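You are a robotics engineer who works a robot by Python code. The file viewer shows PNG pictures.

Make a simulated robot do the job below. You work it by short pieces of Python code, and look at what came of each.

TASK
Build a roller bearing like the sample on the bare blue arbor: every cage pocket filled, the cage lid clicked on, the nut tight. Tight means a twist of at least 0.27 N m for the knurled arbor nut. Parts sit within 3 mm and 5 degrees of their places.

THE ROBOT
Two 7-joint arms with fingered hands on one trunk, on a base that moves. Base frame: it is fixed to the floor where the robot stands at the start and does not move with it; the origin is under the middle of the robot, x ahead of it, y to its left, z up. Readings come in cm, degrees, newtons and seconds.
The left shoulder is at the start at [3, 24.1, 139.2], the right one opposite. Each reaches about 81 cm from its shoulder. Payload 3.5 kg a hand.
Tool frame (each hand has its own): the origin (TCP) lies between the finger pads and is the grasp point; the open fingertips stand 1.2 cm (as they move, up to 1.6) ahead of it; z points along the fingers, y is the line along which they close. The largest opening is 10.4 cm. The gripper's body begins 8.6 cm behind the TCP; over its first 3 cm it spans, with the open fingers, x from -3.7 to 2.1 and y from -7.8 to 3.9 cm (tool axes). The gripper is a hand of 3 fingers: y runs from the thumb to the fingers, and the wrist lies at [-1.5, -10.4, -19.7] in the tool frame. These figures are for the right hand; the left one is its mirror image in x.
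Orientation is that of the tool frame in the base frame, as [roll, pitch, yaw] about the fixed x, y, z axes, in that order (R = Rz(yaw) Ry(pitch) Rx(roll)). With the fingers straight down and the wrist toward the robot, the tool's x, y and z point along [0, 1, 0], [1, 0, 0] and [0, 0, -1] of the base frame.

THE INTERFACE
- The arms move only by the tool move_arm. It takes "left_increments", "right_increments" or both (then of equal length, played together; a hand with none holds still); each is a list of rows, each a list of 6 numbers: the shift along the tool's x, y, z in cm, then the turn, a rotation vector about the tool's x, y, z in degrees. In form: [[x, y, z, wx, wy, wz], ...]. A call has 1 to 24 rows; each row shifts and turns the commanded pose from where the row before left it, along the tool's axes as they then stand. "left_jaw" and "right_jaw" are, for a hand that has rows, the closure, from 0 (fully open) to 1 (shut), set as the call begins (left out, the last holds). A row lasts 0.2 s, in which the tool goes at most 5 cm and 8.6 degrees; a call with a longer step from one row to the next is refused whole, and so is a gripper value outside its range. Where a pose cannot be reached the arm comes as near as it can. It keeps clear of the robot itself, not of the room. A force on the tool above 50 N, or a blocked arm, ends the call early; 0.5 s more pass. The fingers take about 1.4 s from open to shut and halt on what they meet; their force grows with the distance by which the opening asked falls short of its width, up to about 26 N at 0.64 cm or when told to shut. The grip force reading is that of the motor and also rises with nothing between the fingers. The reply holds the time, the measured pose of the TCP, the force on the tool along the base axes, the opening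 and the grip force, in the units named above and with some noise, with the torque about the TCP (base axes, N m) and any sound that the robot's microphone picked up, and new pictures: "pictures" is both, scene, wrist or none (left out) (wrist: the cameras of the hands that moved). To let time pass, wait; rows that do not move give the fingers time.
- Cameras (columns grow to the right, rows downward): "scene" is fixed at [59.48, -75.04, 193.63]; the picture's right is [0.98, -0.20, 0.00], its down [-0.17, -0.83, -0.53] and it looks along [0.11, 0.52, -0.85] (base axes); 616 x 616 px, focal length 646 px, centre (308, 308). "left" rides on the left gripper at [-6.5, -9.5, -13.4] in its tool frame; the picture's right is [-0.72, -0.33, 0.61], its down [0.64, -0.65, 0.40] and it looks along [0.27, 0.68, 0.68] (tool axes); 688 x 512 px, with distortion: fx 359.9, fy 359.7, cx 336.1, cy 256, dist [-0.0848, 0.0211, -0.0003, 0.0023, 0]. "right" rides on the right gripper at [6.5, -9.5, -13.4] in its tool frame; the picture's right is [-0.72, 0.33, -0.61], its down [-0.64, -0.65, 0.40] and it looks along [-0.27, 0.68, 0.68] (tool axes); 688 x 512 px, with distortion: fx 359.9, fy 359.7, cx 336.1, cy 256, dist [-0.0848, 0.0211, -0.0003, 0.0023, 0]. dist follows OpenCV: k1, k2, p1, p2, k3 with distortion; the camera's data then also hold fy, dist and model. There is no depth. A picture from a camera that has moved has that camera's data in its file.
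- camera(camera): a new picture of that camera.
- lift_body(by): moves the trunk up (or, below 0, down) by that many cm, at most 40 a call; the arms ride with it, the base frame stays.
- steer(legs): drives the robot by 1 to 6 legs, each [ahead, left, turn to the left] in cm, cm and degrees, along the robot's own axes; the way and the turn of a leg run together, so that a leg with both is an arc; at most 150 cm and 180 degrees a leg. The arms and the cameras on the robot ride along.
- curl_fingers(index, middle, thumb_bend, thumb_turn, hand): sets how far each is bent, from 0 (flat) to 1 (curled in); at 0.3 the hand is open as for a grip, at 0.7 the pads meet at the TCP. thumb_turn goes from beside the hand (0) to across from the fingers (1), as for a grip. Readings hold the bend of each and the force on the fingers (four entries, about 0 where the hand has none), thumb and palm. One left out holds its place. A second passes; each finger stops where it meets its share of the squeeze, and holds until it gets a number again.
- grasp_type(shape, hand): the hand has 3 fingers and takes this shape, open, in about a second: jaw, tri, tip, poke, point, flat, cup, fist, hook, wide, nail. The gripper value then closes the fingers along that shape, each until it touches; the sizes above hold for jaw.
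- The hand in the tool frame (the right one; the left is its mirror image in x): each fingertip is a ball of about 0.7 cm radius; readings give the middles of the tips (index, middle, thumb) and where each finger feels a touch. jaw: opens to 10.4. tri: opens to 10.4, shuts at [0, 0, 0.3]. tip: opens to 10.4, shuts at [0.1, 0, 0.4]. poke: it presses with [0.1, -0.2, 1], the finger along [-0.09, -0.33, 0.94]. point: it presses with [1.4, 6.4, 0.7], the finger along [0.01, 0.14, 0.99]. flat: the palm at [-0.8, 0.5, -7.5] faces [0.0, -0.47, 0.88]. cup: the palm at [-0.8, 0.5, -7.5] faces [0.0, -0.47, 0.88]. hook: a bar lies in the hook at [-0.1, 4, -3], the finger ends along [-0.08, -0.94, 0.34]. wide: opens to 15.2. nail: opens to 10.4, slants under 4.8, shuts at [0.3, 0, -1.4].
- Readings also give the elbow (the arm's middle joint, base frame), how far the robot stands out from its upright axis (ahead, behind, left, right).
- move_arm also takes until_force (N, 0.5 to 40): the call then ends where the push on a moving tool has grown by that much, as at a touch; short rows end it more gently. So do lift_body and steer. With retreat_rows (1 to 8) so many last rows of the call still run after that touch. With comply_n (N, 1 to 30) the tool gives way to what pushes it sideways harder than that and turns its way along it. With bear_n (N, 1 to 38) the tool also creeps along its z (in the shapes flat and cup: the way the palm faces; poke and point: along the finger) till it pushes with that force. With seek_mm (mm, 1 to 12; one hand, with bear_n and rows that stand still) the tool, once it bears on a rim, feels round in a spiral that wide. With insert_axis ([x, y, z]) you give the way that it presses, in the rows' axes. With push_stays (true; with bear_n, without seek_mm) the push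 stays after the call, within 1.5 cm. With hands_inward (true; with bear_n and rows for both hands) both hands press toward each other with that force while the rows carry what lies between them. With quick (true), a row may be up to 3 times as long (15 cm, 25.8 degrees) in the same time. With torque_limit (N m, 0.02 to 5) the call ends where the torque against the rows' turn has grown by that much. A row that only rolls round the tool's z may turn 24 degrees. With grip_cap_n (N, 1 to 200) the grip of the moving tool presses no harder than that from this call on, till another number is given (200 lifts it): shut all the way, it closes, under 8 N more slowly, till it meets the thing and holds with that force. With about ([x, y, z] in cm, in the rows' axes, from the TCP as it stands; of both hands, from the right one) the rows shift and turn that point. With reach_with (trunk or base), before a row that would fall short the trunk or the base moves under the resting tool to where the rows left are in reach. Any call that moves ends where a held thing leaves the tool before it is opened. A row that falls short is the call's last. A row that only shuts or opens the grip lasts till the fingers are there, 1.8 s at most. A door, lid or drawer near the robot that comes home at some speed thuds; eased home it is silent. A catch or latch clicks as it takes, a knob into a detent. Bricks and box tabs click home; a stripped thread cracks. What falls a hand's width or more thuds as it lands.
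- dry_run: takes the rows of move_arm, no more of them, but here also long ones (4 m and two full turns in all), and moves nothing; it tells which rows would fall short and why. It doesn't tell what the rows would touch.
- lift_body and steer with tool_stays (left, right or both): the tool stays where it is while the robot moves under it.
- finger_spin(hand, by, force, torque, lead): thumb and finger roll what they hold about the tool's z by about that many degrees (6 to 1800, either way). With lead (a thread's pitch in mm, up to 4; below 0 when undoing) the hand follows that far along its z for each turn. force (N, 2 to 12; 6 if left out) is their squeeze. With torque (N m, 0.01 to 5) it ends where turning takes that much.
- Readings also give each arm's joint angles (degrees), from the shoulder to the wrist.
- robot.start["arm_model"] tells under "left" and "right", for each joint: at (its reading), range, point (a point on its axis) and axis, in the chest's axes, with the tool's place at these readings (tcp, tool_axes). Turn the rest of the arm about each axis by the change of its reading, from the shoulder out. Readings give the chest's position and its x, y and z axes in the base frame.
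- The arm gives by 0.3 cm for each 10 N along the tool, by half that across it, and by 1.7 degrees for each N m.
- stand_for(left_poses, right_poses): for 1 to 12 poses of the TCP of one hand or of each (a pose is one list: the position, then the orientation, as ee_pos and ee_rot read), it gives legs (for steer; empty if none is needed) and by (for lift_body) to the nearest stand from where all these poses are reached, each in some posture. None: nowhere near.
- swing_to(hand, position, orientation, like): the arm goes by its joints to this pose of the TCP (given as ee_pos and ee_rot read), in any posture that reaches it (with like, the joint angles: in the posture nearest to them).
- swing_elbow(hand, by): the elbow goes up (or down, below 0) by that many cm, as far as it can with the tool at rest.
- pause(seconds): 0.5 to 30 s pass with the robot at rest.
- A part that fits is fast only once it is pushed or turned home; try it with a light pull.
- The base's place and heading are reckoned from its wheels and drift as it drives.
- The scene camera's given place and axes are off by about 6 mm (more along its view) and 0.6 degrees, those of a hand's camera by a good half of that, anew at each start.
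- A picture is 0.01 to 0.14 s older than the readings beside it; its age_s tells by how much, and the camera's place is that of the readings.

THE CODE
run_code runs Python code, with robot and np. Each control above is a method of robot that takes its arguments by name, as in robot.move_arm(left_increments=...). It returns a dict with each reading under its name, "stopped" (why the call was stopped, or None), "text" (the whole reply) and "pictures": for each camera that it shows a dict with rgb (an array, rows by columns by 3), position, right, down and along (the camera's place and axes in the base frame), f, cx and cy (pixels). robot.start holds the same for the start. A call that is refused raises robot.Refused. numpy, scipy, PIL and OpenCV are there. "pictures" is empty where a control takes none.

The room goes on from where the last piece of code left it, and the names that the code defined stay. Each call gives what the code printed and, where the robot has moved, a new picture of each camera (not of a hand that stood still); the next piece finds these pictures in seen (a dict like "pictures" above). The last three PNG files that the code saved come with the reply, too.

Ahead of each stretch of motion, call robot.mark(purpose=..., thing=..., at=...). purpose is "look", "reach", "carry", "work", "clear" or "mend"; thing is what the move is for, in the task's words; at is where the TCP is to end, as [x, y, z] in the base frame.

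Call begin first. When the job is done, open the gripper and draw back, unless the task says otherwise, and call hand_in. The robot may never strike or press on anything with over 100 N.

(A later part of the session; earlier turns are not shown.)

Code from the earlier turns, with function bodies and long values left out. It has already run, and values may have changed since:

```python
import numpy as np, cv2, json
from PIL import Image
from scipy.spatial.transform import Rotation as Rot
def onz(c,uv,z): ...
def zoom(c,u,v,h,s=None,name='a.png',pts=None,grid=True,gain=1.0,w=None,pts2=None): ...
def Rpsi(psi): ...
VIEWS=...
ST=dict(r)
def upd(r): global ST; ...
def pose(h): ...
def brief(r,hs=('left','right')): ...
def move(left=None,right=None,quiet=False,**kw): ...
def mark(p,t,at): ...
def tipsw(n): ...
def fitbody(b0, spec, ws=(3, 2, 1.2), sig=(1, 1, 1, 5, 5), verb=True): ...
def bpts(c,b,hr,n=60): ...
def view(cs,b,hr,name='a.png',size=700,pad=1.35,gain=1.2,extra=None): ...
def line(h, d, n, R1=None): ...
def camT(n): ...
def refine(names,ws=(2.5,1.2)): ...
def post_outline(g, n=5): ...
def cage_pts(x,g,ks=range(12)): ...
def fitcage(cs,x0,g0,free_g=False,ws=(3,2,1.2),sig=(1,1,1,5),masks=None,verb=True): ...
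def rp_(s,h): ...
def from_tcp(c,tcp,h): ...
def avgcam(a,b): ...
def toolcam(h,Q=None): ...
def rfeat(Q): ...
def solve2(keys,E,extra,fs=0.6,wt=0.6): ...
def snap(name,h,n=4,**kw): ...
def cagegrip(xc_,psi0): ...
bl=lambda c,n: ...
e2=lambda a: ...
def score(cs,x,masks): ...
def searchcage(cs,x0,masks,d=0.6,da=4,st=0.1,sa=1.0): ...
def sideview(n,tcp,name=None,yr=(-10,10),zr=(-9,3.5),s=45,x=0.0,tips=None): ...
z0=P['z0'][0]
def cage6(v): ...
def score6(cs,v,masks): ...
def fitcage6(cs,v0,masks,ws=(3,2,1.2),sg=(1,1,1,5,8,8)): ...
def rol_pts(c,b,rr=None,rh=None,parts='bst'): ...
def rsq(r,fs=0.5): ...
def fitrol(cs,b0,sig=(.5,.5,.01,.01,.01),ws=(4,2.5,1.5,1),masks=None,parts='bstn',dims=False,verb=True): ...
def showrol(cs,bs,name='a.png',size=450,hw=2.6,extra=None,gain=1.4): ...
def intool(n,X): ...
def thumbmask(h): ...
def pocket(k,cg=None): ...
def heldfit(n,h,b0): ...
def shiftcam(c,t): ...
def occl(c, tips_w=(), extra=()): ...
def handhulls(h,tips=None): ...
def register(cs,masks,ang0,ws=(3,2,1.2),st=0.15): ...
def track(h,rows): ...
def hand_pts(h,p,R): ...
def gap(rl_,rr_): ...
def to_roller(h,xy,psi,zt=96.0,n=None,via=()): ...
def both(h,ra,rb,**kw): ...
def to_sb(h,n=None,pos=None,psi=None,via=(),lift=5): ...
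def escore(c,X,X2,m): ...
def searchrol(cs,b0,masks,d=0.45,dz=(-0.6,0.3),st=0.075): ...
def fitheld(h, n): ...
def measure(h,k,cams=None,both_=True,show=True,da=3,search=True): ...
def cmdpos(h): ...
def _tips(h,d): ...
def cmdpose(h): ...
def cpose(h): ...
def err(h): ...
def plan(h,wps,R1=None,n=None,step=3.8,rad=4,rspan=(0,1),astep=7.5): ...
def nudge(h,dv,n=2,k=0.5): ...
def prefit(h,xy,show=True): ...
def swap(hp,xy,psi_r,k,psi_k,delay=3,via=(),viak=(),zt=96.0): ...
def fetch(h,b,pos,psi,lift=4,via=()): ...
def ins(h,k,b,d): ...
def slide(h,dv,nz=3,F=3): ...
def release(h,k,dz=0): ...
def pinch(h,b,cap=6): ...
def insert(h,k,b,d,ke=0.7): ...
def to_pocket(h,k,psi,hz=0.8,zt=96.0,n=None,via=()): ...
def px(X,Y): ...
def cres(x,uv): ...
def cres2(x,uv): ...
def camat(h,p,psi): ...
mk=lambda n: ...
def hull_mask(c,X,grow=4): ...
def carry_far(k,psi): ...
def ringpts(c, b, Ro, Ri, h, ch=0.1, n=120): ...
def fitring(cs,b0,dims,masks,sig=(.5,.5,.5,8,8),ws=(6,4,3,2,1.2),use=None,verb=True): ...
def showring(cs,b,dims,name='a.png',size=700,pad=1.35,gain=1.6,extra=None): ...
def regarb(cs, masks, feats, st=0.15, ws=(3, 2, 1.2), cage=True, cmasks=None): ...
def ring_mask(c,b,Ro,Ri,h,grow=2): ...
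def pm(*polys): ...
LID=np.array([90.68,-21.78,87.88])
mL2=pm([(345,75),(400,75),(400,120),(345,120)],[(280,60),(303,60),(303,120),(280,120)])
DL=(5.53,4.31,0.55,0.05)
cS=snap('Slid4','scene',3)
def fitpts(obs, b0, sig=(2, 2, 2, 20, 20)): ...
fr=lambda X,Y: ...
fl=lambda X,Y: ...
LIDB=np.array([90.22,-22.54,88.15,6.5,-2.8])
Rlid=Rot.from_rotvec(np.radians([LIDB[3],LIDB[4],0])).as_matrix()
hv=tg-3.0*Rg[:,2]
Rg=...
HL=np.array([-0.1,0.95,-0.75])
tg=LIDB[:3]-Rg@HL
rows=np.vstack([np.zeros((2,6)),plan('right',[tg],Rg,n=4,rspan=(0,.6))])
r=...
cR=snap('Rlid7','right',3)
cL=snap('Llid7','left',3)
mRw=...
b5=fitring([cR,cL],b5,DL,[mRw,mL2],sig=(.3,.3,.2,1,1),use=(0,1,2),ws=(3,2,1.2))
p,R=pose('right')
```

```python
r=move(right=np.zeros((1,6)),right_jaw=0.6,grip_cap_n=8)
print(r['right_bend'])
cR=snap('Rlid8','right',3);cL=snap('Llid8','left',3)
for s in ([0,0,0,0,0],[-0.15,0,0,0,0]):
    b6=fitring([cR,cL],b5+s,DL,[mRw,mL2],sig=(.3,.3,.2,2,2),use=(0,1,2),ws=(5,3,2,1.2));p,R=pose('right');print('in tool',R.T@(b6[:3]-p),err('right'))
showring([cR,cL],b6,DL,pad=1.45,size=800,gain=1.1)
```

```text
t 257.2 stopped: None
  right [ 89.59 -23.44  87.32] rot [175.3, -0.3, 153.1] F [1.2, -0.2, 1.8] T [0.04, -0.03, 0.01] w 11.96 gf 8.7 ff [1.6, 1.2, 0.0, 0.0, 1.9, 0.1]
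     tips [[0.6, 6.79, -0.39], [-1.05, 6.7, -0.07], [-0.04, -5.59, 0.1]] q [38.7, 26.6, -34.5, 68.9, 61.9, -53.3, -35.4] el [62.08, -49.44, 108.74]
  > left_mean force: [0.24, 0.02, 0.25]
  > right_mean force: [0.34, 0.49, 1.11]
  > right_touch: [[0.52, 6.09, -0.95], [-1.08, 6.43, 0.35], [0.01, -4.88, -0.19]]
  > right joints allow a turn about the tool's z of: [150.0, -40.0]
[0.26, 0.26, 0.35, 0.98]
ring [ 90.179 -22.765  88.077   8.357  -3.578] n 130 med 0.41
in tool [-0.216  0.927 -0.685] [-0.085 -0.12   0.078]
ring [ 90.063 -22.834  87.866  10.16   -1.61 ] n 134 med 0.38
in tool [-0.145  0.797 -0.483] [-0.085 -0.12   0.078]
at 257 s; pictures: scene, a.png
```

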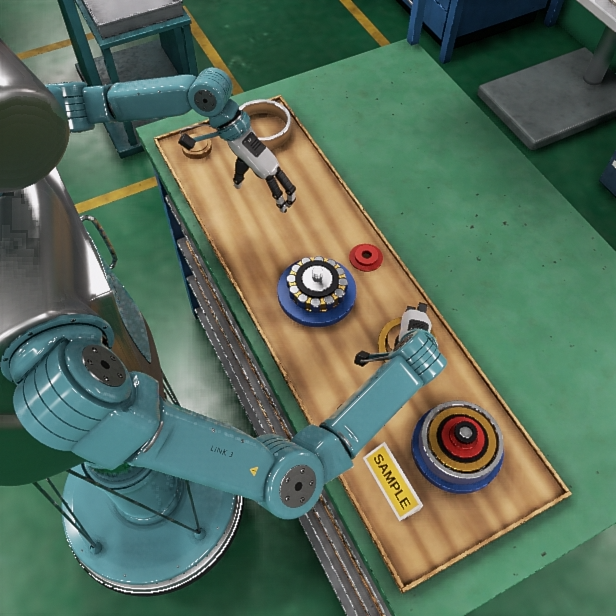

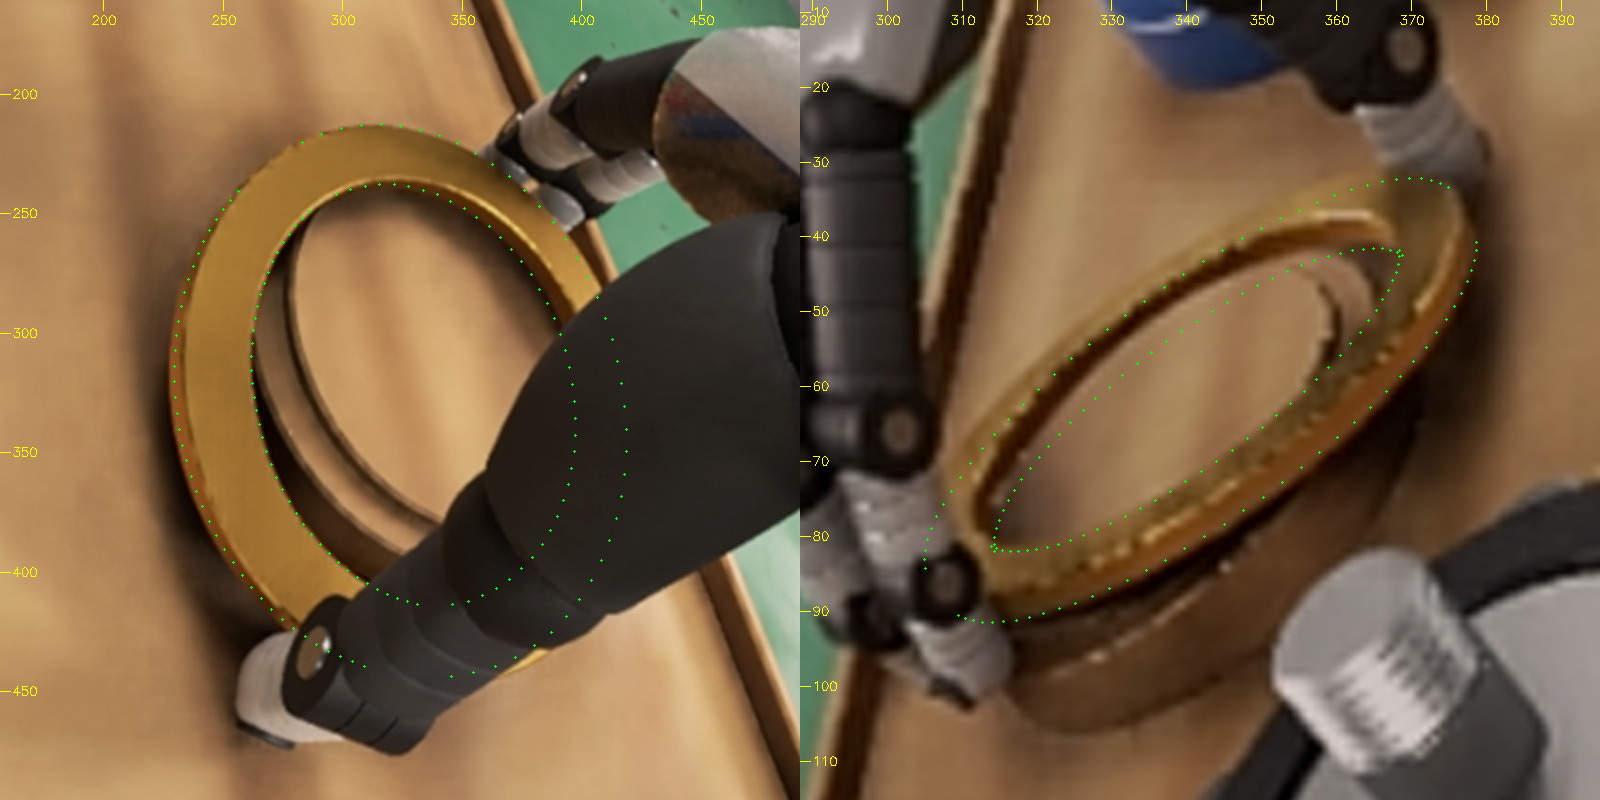

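```python
bw=onz(cS,np.array([[565,492]],float),z0+1.2);print('back wall',bw[0,:2]@e2(16.5),'lid',LID[:2]@e2(16.5))
LID=np.array([90.65,-21.75,87.88])
Rg=Rpsi(63)@Rot.from_rotvec([np.radians(3),0,0]).as_matrix()
if Rg[2,1]>0: Rg=Rpsi(63)@Rot.from_rotvec([np.radians(-3),0,0]).as_matrix()
tp=LID-Rg@np.array([-0.1,0.58,-0.8]);p,R=pose('right')
print('thumb from',p+R@[0,-5.6,0.1],'to',tp+Rg@[0,-5.6,0.15])
mark('mend','cage lid',tp)
r=upd(robot.curl_fingers(index=0.12,middle=0.12,hand='right'));brief(r,('right',))
tips=np.array(r['right_fingertips']);W=tp+tips@Rg.T;print(W,W[:,:2]@e2(16.5))
r=move(right=plan('right',[tp],Rg,n=6),until_force=5)
cR=snap('Rlid9','right',3);cL=snap('Llid9','left',3)
b6=fitring([cR,cL],np.r_[LID,0,0],DL,[mRw,mL2],sig=(.3,.3,.2,2,2),use=(0,1,2),ws=(5,3,2,1.2));p,R=pose('right');print('in tool',R.T@(b6[:3]-p),err('right'))
showring([cR,cL],b6,DL,pad=1.45,size=800,gain=1.1)
```

```text
back wall 88.68207056684673 lid 80.75991935019633
thumb from [ 87.066 -28.409  86.761] to [ 87.737 -27.248  87.255]
t 258.5 stopped: None
  right [ 89.58 -23.48  87.28] rot [175.3, -0.5, 152.9] F [-0.3, -0.9, 0.8] T [0.02, -0.05, -0.02] w 12.11 gf 0.1 ff [0.1, 0.0, 0.0, 0.0, 0.5, 0.0]
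     tips [[0.89, 7.88, -1.08], [-1.11, 7.96, -0.41], [-0.04, -5.59, 0.1]] q [38.7, 26.6, -34.5, 68.8, 61.8, -53.3, -35.4] el [62.08, -49.44, 108.74]
  > left_mean force: [-0.01, 0.18, 0.03]
  > right_mean force: [-0.27, 0.11, 0.18]
  > right_touch: [-, -, [-0.11, -4.9, -0.23]]
[[ 93.084 -14.792  87.778]
 [ 94.887 -15.66   87.104]
 [ 87.778 -27.255  87.304]] [85.05  86.531 76.422]
t 260.1 stopped: None
  right [ 90.36 -22.44  87.13] rot [-176.9, -0.1, 152.9] F [-1.5, -3.2, 0.2] T [-0.01, -0.01, -0.02] w 13.09 gf 1.6 ff [0.0, 0.0, 0.0, 0.0, 3.8, 0.0]
     tips [[0.9, 8.39, -1.21], [-1.04, 8.84, -0.6], [0.07, -6.12, -0.01]] q [45.3, 22.5, -38.6, 62.0, 56.6, -58.9, -31.5] el [64.18, -46.39, 110.0]
  > right_touch: [-, -, [-0.1, -5.36, -0.05]]
  > right joints allow a turn about the tool's z of: [120.0, -30.0]
ring [ 90.864 -21.828  87.781   3.349   1.529] n 87 med 0.41
in tool [-0.169  0.738 -0.692] [-0.009 -0.159 -0.046]
at 260 s; pictures: scene, right, a.png
```

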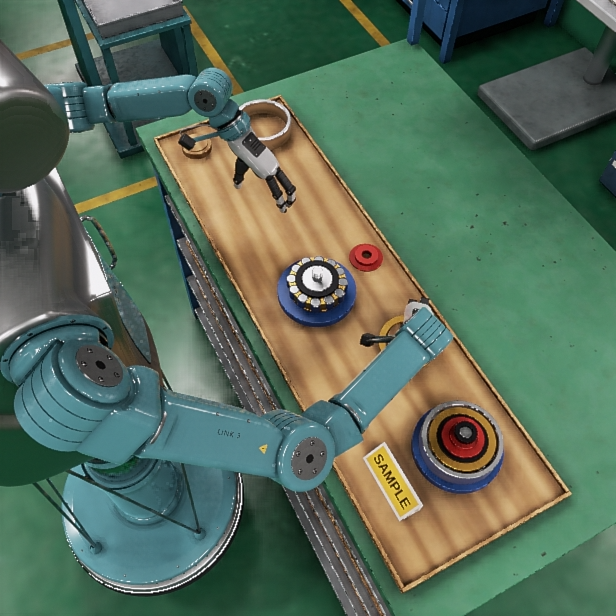

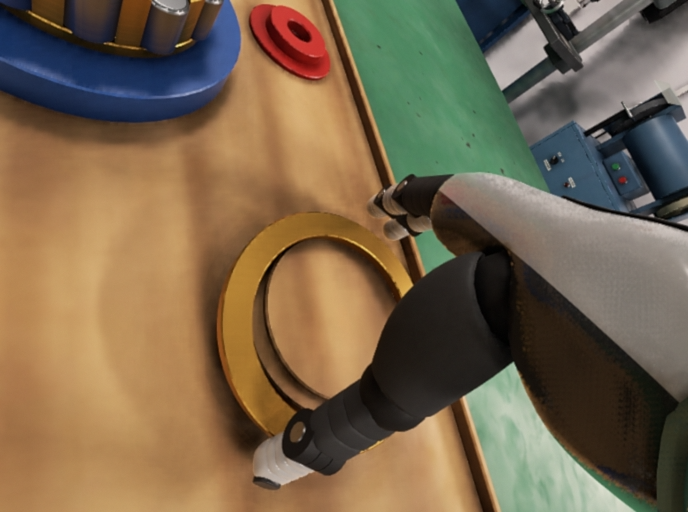

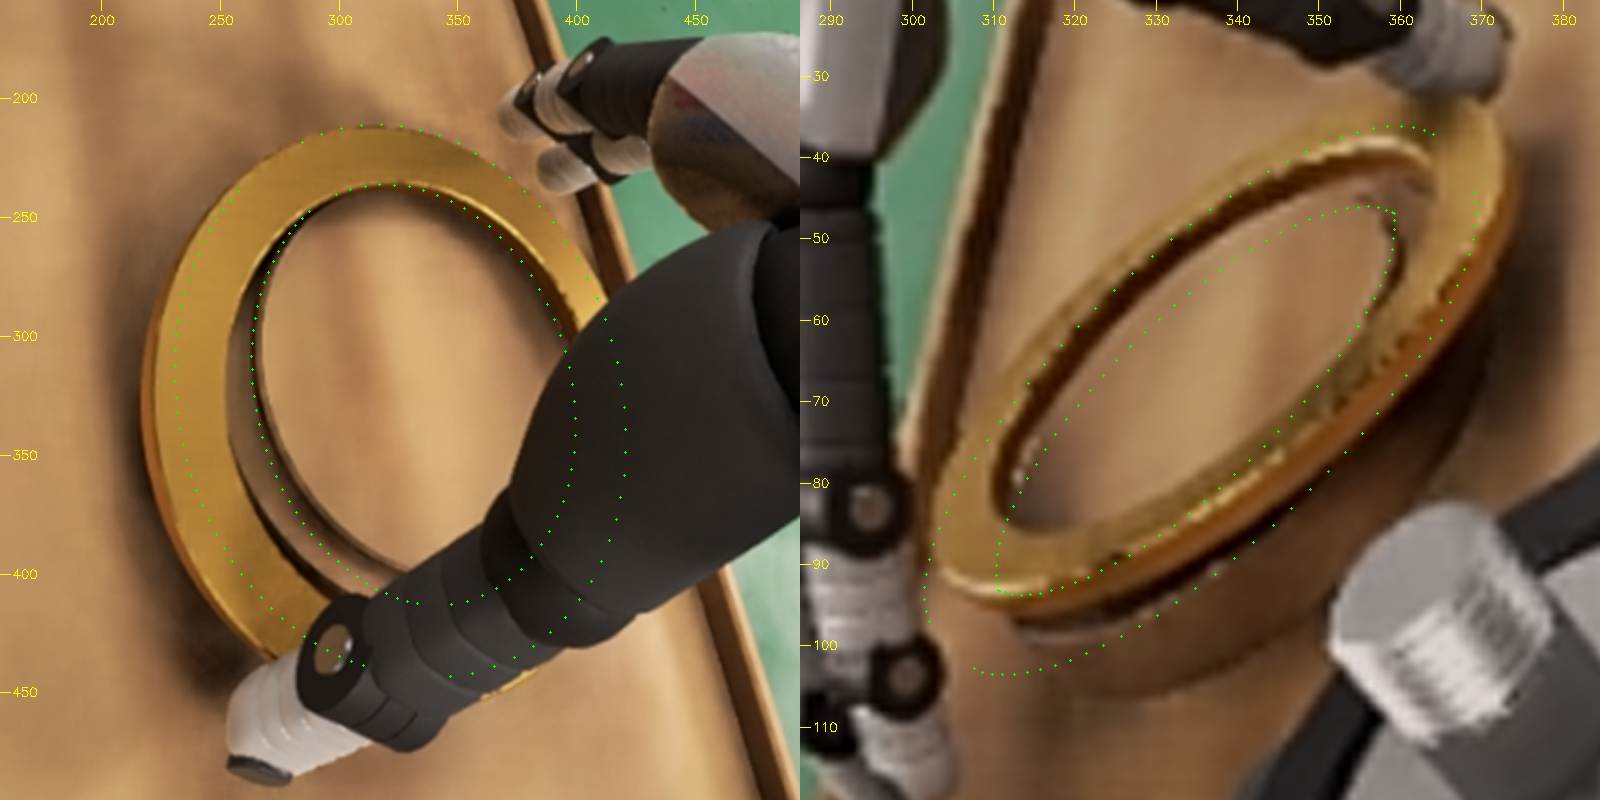

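```python
Image.fromarray(np.hstack([zoom(cR,315,330,130,s=800/260,name=None,gain=1.2),zoom(cL,338,68,45,s=800/90,name=None,gain=1.4)])).save('b.png')
best=None
for sh in (0.5,0.75,1.0):
  for t in (5,7):
    b_=np.r_[LID[:2]-sh*e2(58),88.15,t*np.sin(np.radians(63)),-t*np.cos(np.radians(63))]
    bb=fitring([cR,cL],b_,DL,[mRw,mL2],sig=(.3,.3,.2,2,2),use=(0,1,2),ws=(3,2,1.2))
    if sh==0.75 and t==7: b6=bb
showring([cR,cL],b6,DL,pad=1.2,size=800,gain=1.1)
```

```text
ring [ 90.44  -22.276  88.082   6.293  -3.563] n 131 med 0.34
ring [ 90.447 -22.263  88.068   6.768  -3.653] n 132 med 0.33
ring [ 90.328 -22.357  88.096   5.179  -2.35 ] n 139 med 0.38
ring [ 90.347 -22.355  88.081   5.637  -2.779] n 130 med 0.39
ring [ 90.328 -22.468  88.045   4.95   -2.268] n 113 med 0.3
ring [ 90.317 -22.36   88.102   5.167  -2.468] n 118 med 0.29
at 260 s; pictures: b.png, a.png
```

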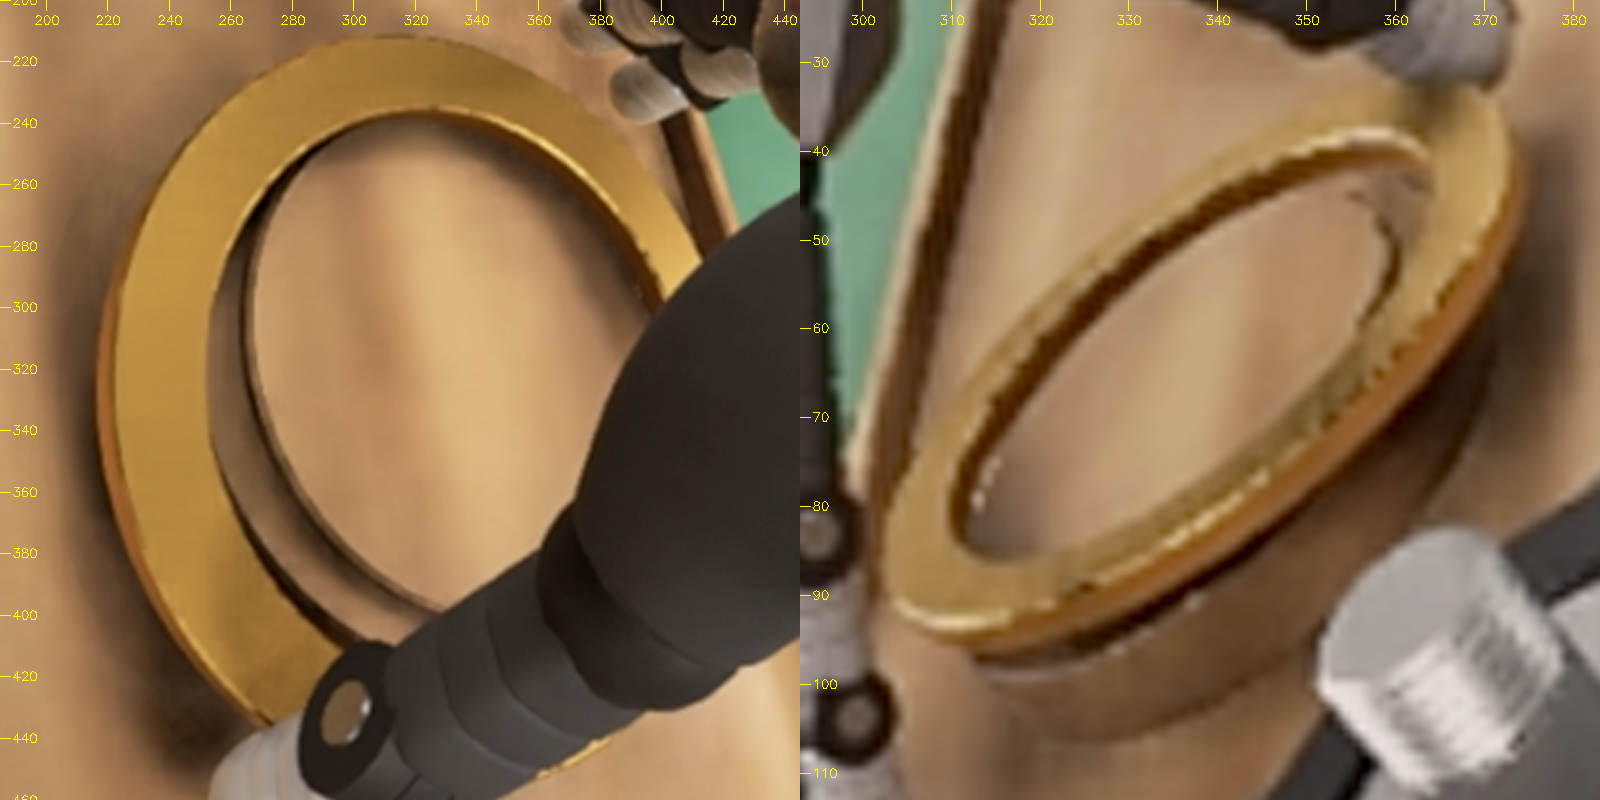

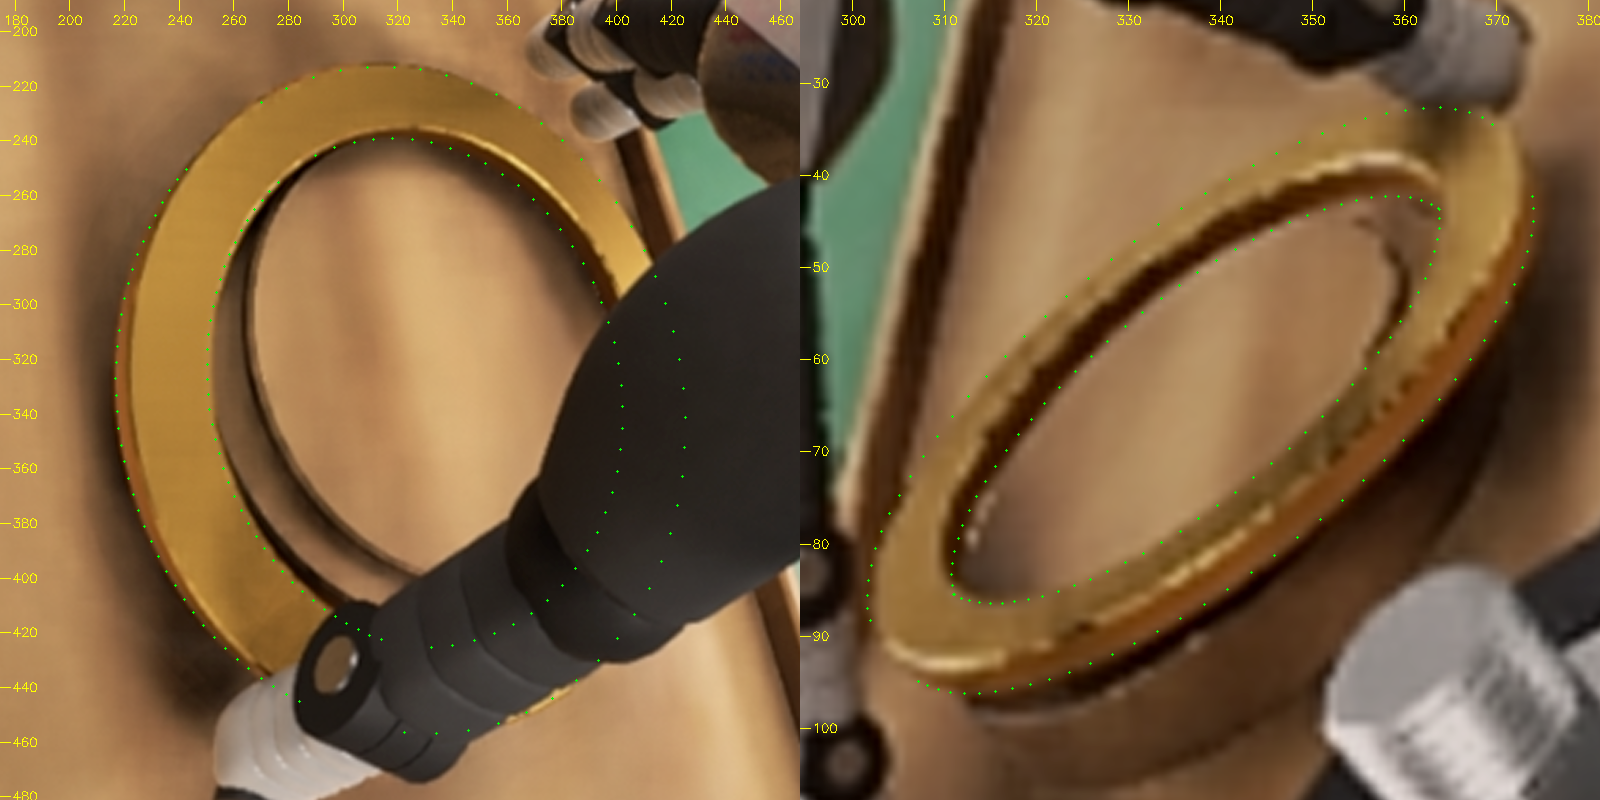

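```python
def Rtilt(psi,t):  # t>0: finger side up
    R=Rpsi(psi)@Rot.from_rotvec([np.radians(-t),0,0]).as_matrix()
    if t!=0 and R[2,1]*t<0: R=Rpsi(psi)@Rot.from_rotvec([np.radians(t),0,0]).as_matrix()
    return R
Rt=Rtilt(63,25);TH=np.array([0,-5.65,0.15]);u_=np.r_[e2(63),0]
def tw(s,z): return np.r_[LID[:2],0]+s*u_+[0,0,z]-Rt@TH
p,R=pose('right');print('thumb now',(p+R@ST['right_fingertips'][2]-np.r_[LID[:2],0])@u_,(p+R@ST['right_fingertips'][2])[2])
rows=plan('right',[tw(-7.45,86.75)],Rt,n=6)
t=robot.dry_run(right_increments=rows.tolist())['text'];print(t[:300])
for pp,RR_ in track('right',rows): q=pp+RR_@TH;print(((q-np.r_[LID[:2],0])@u_).round(2),q[2].round(2))
assert t.startswith('every row')
mark('mend','cage lid',tw(-7.45,86.75))
r=move(right=rows)
p,R=pose('right');q=p+R@ST['right_fingertips'][2];print('thumb',(q-np.r_[LID[:2],0])@u_,q[2],err('right'))
cR=snap('Rlid10','right',3);cL=snap('Llid10','left',3)
sideview('Llid10',(LID,Rpsi(63)),s=70,yr=(-9,7),zr=(-4,3),name='a.png');
```

```text
thumb now -6.856824939839627 87.47106935586278
every row is in reach
right fingertips at the last pose, as now bent (base frame): [[91.9, -17.1, 93.9], [94.0, -17.5, 93.5], [87.0, -28.8, 86.7]]
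-6.53 87.24
-6.82 87.12
-7.18 86.96
-7.44 86.81
-7.56 86.74
-7.6 86.72
t 261.8 stopped: None
  right [ 89.53 -23.93  89.29] rot [155.3, -0.1, 153.0] F [0.0, 0.0, -0.7] T [0.01, -0.01, -0.01] w 12.41 gf 0.0 ff [0.0, 0.1, 0.1, 0.1, 0.1, 0.1]
     tips [[0.97, 8.34, -1.09], [-1.14, 8.88, -0.47], [-0.04, -5.47, 0.25]] q [26.7, 29.1, -23.2, 74.1, 82.8, -41.7, -57.8] el [57.73, -52.61, 106.23]
  > right joints allow a turn about the tool's z of: [80.0, -70.0]
thumb -7.315936545059836 86.77707407609539 [ 0.033 -0.041 -0.014]
at 262 s; pictures: scene, right, a.png
```

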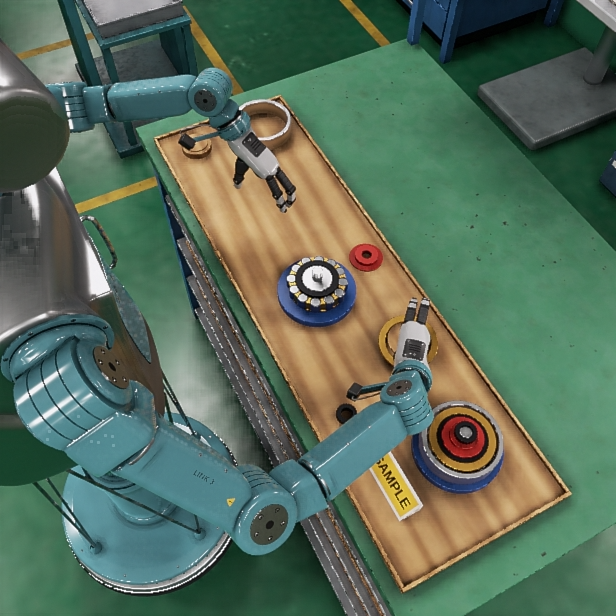

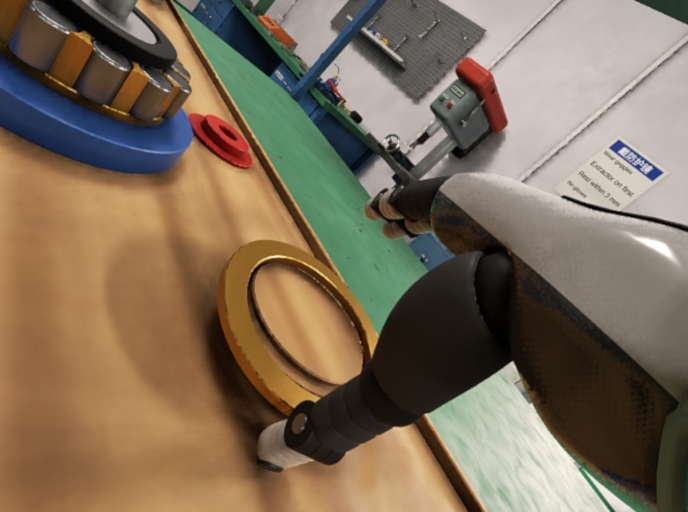

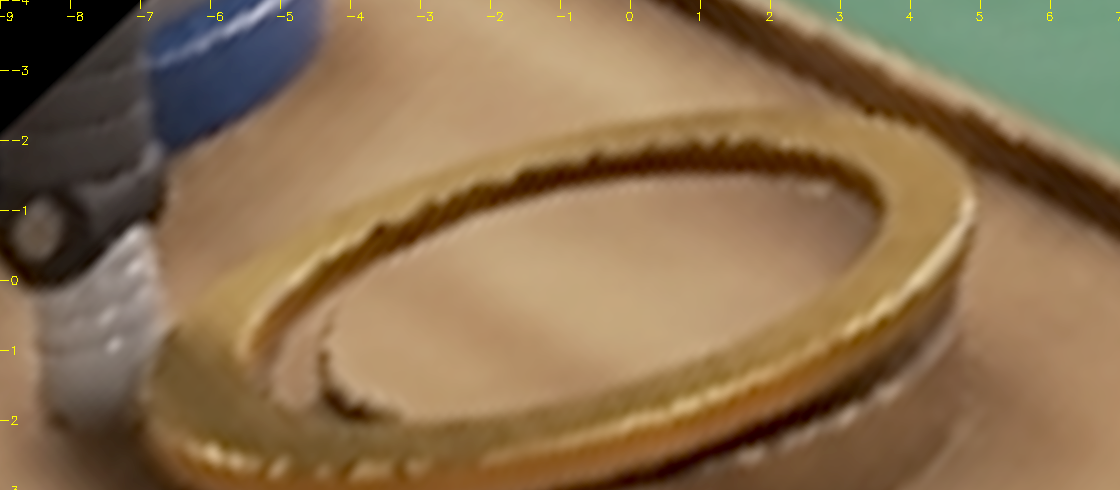

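```python
TH=np.array([-0.04,-5.47,0.25])
rows=np.vstack([line('right',0.7*u_+[0,0,-0.08],2),line('right',0.1*u_+[0,0,0.6],3),line('right',0.62*u_+[0,0,0.0],3)])
mark('mend','cage lid',tw(-5.9,87.3))
r=move(right=rows,until_force=6)
p,R=pose('right');q=p+R@ST['right_fingertips'][2];print('thumb',(q-np.r_[LID[:2],0])@u_,q[2],err('right'))
cR=snap('Rlid11','right',3);cL=snap('Llid11','left',3)
sideview('Llid11',(LID,Rpsi(63)),s=70,yr=(-9,7),zr=(-4,3),name='a.png');
```

```text
t 263.8 stopped: None
  right [ 90.05 -22.62  89.79] rot [155.3, -0.1, 153.0] F [-0.9, -1.2, 0.7] T [-0.03, 0.0, 0.01] w 12.6 gf 0.4 ff [0.0, 0.1, 0.0, 0.0, 0.8, 0.0]
     tips [[0.97, 8.34, -1.09], [-1.14, 8.88, -0.47], [-0.08, -5.72, 0.14]] q [28.7, 27.8, -24.3, 73.1, 81.0, -41.6, -56.0] el [58.47, -51.58, 106.59]
  > right_touch: [-, -, [-0.01, -5.02, 0.24]]
  > right joints allow a turn about the tool's z of: [80.0, -60.0]
thumb -6.18573536100831 87.27247340093932 [-0.076 -0.019 -0.027]
at 264 s; pictures: scene, right, a.png
```

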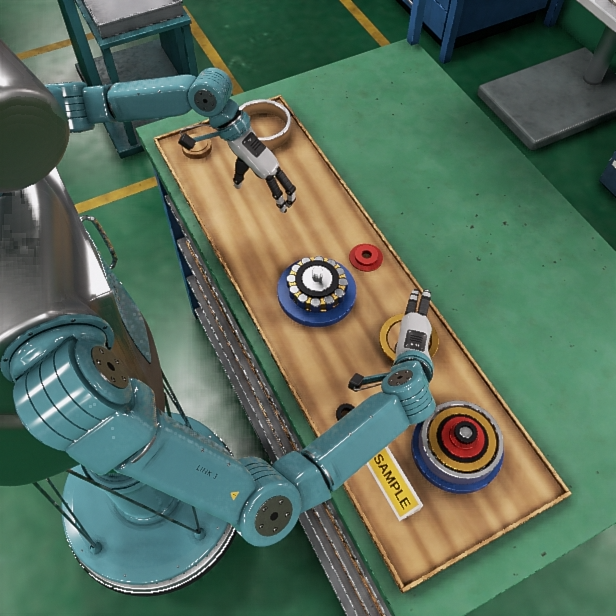

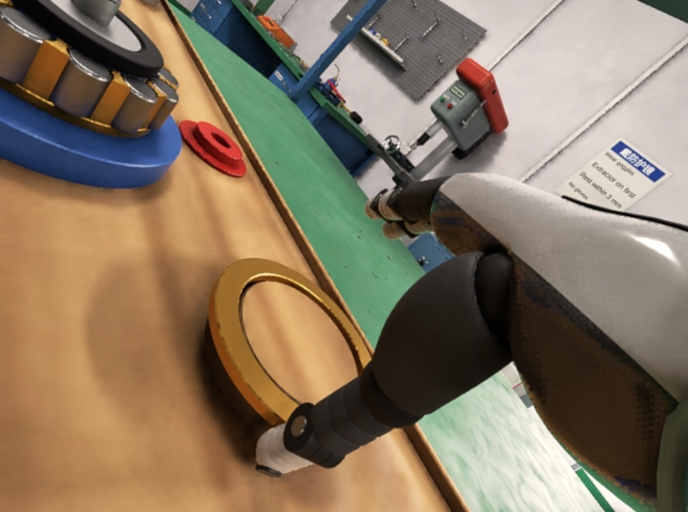

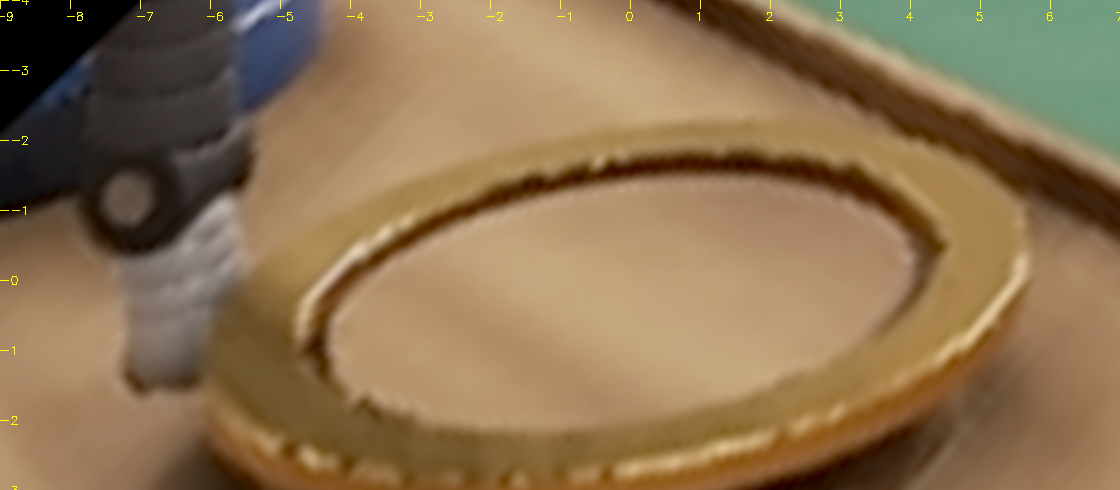

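```python
b6=fitring([cR,cL],np.r_[LID,0,0],DL,[mRw,mL2],sig=(.3,.3,.1,.5,.5),use=(0,1,2),ws=(4,3,2,1.2))
Rg=Rtilt(63,-2.5);HL=np.array([-0.1,1.35,-0.96]);tg=LID-Rg@HL
rows=plan('right',[tg],Rg,n=7)
for pp,RR_ in track('right',rows):
    W=pp+np.array([[0.55,8.16,-1.29],[0,-7.0,-0.4]])@RR_.T;print(((W-np.r_[LID[:2],0])@u_).round(2),W[:,2].round(2))
mark('mend','cage lid',tg)
r=move(right=rows,right_jaw=0.0)
cR=snap('Rlid12','right',3);cL=snap('Llid12','left',3)
mRw2=pm([(688,150),(430,165),(372,190),(355,195),(355,235),(375,255),(400,262),(385,300),(368,345),(335,385),(290,435),(240,465),(235,512),(300,512),(400,440),(688,512)])
b6=fitring([cR,cL],np.r_[LID,0,0],DL,[mRw2,mL2],sig=(.3,.3,.1,.3,.3),use=(0,1,2),ws=(4,3,2,1.2));p,R=pose('right');print('in tool',R.T@(b6[:3]-p),err('right'))
showring([cR,cL],b6,DL,pad=1.45,size=800,gain=1.1)
```

```text
ring [ 90.613 -21.63   88.004   0.023  -0.128] n 160 med 0.35
[ 5.93 -7.67] [94.01 87.25]
[ 6.15 -7.87] [93.13 87.3 ]
[ 6.42 -8.12] [91.79 87.39]
[ 6.61 -8.29] [90.42 87.5 ]
[ 6.72 -8.4 ] [89.03 87.61]
[ 6.75 -8.43] [88.15 87.67]
[ 6.76 -8.43] [87.84 87.7 ]
t 265.6 stopped: None
  right [ 89.85 -22.9   86.87] rot [-177.5, 0.0, 153.0] F [-0.2, -0.9, 0.1] T [0.0, -0.02, 0.01] w 15.2 gf 0.1 ff [0.0, 0.1, 0.0, 0.0, 0.0, 0.1]
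     tips [[0.6, 8.2, -1.51], [-1.14, 8.35, -1.3], [0.04, -8.41, -1.57]] q [43.9, 23.9, -38.4, 64.0, 57.2, -58.2, -31.4] el [63.56, -47.41, 109.84]
  > right joints allow a turn about the tool's z of: [130.0, -30.0]
ring [ 90.558 -21.72   87.965   0.088   0.048] n 155 med 0.36
in tool [-0.095  1.324 -1.153] [-0.119  0.071 -0.096]
at 266 s; pictures: scene, right, a.png
```

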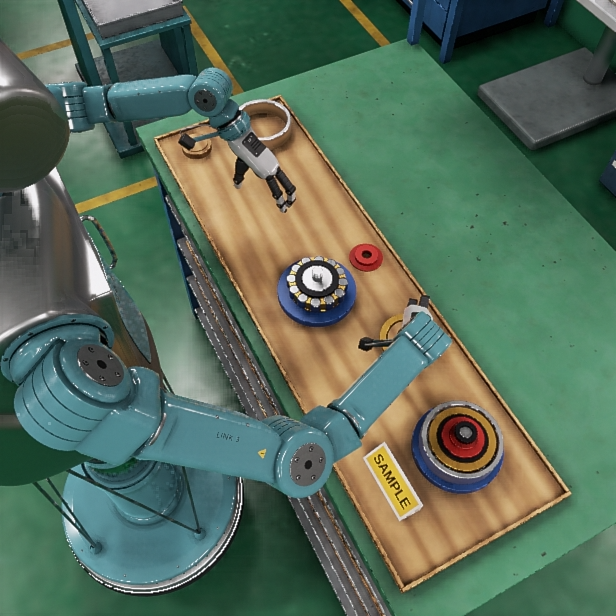

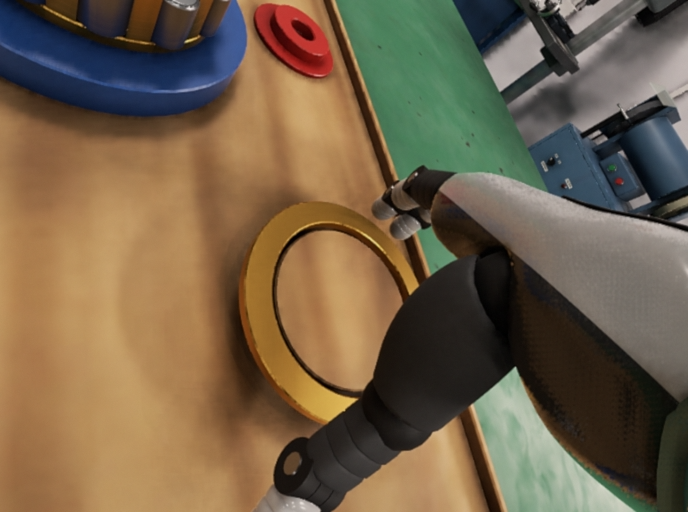

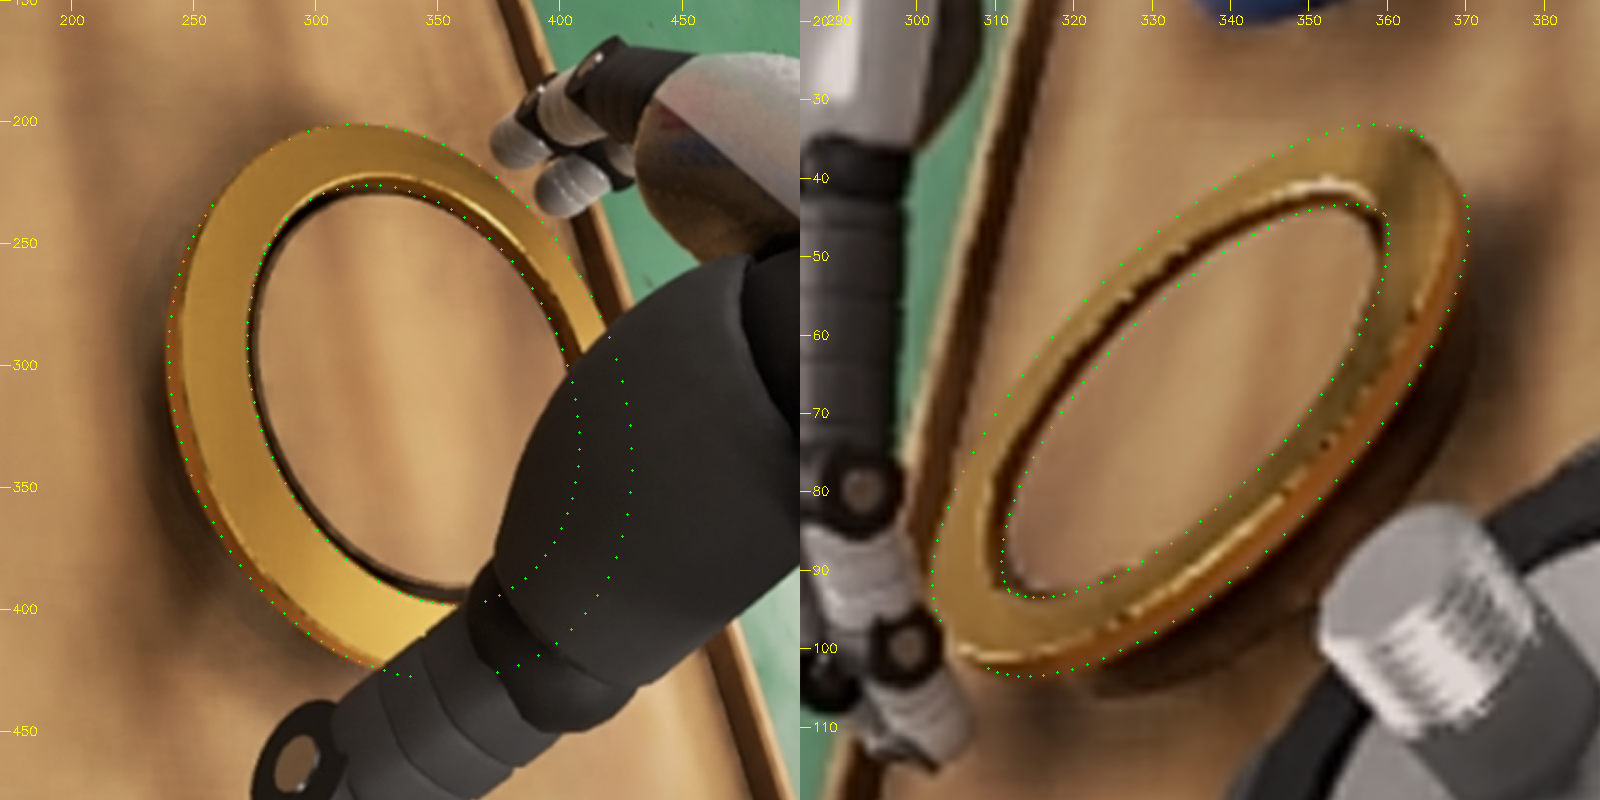

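```python
mark('reach','cage lid',pose('right')[0])
r=move(right=np.zeros((1,6)),right_jaw=0.6,grip_cap_n=7.5)
if r['right_finger forces'][4]<3 and not r['stopped']: r=move(right=np.zeros((6,6)))
cR=snap('Rlid13','right',3);cL=snap('Llid13','left',3)
sideview('Llid13',VIEWS['Rlid13']['tcp'],tips=VIEWS['Rlid13']['tips'],s=60,yr=(-8,10),zr=(-6,3),name='a.png');
```

```text
t 267.8 stopped: None
  right [ 90.05 -23.04  87.09] rot [-177.5, 0.0, 153.0] F [0.3, 0.3, 1.5] T [-0.11, 0.08, 0.01] w 11.18 gf 7.3 ff [2.8, 4.0, 0.1, 0.1, 6.3, 0.0]
     tips [[0.64, 7.21, -0.61], [-1.11, 6.78, -0.15], [-0.02, -5.31, 0.36]] q [44.0, 23.9, -38.4, 64.0, 57.2, -58.3, -31.3] el [63.46, -47.27, 110.03]
  > left_mean force: [0.01, 0.04, 0.09]
  > right_mean force: [0.23, 0.71, 0.2]
  > right_touch: [[0.61, 6.57, -1.31], [-1.0, 6.48, -0.78], [0.09, -4.47, -0.73]]
  > right joints allow a turn about the tool's z of: [130.0, -30.0]
at 268 s; pictures: scene, right, a.png
```

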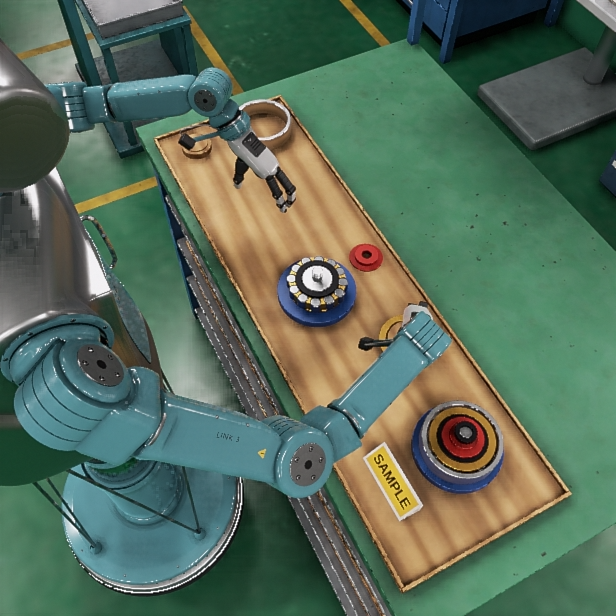

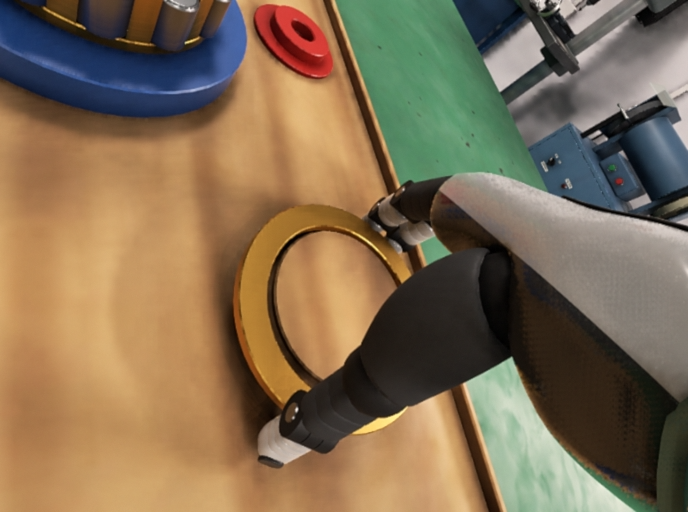

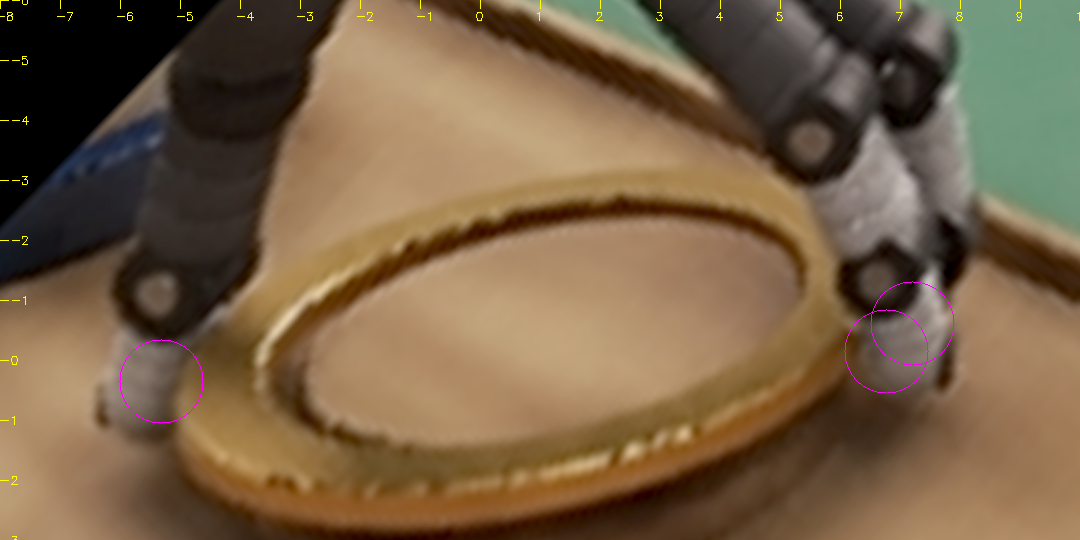

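```python
mark('carry','cage lid',pose('right')[0]+[0,0,1.5])
r=move(right=np.vstack([line('right',[0,0,0.45],2),line('right',[0,0,1.05],3)]))
cR=snap('Rlid14','right',3);cL=snap('Llid14','left',3)
mRw=pm([(688,150),(430,165),(372,195),(362,205),(362,235),(390,258),(405,262),(385,300),(362,335),(335,362),(285,390),(252,425),(255,470),(300,470),(400,430),(688,512)])
p,R=pose('right');HLID=np.array([-0.1,1.05,-0.95])
b7=fitring([cR,cL],np.r_[p+R@HLID,0,0],DL,[mRw,None],sig=(.3,.3,.3,3,3),use=(0,1,2,3),ws=(5,4,3,2,1.2));print('in tool',R.T@(b7[:3]-p))
showring([cR,cL],b7,DL,pad=1.45,size=800,gain=1.1)
```

```text
t 269.5 stopped: None
  right [ 89.76 -23.01  88.36] rot [-177.6, 0.0, 152.9] F [0.2, 0.2, -1.1] T [-0.05, 0.02, 0.0] w 11.87 gf 7.7 ff [2.0, 3.5, 0.0, 0.0, 5.3, 0.0]
     tips [[0.57, 7.18, -0.78], [-1.11, 6.78, -0.15], [-0.05, -5.08, 0.4]] q [44.2, 24.9, -38.2, 67.1, 56.8, -60.1, -29.2] el [63.87, -47.84, 110.22]
  > right_touch: [[0.62, 6.62, -1.21], [-0.97, 6.46, -0.93], [0.01, -4.48, -0.35]]
  > right joints allow a turn about the tool's z of: [130.0, -40.0]
ring [ 90.286 -21.987  89.169   1.447  -2.476] n 216 med 0.35
in tool [-0.002  1.115 -0.857]
at 269 s; pictures: scene, right, a.png
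```

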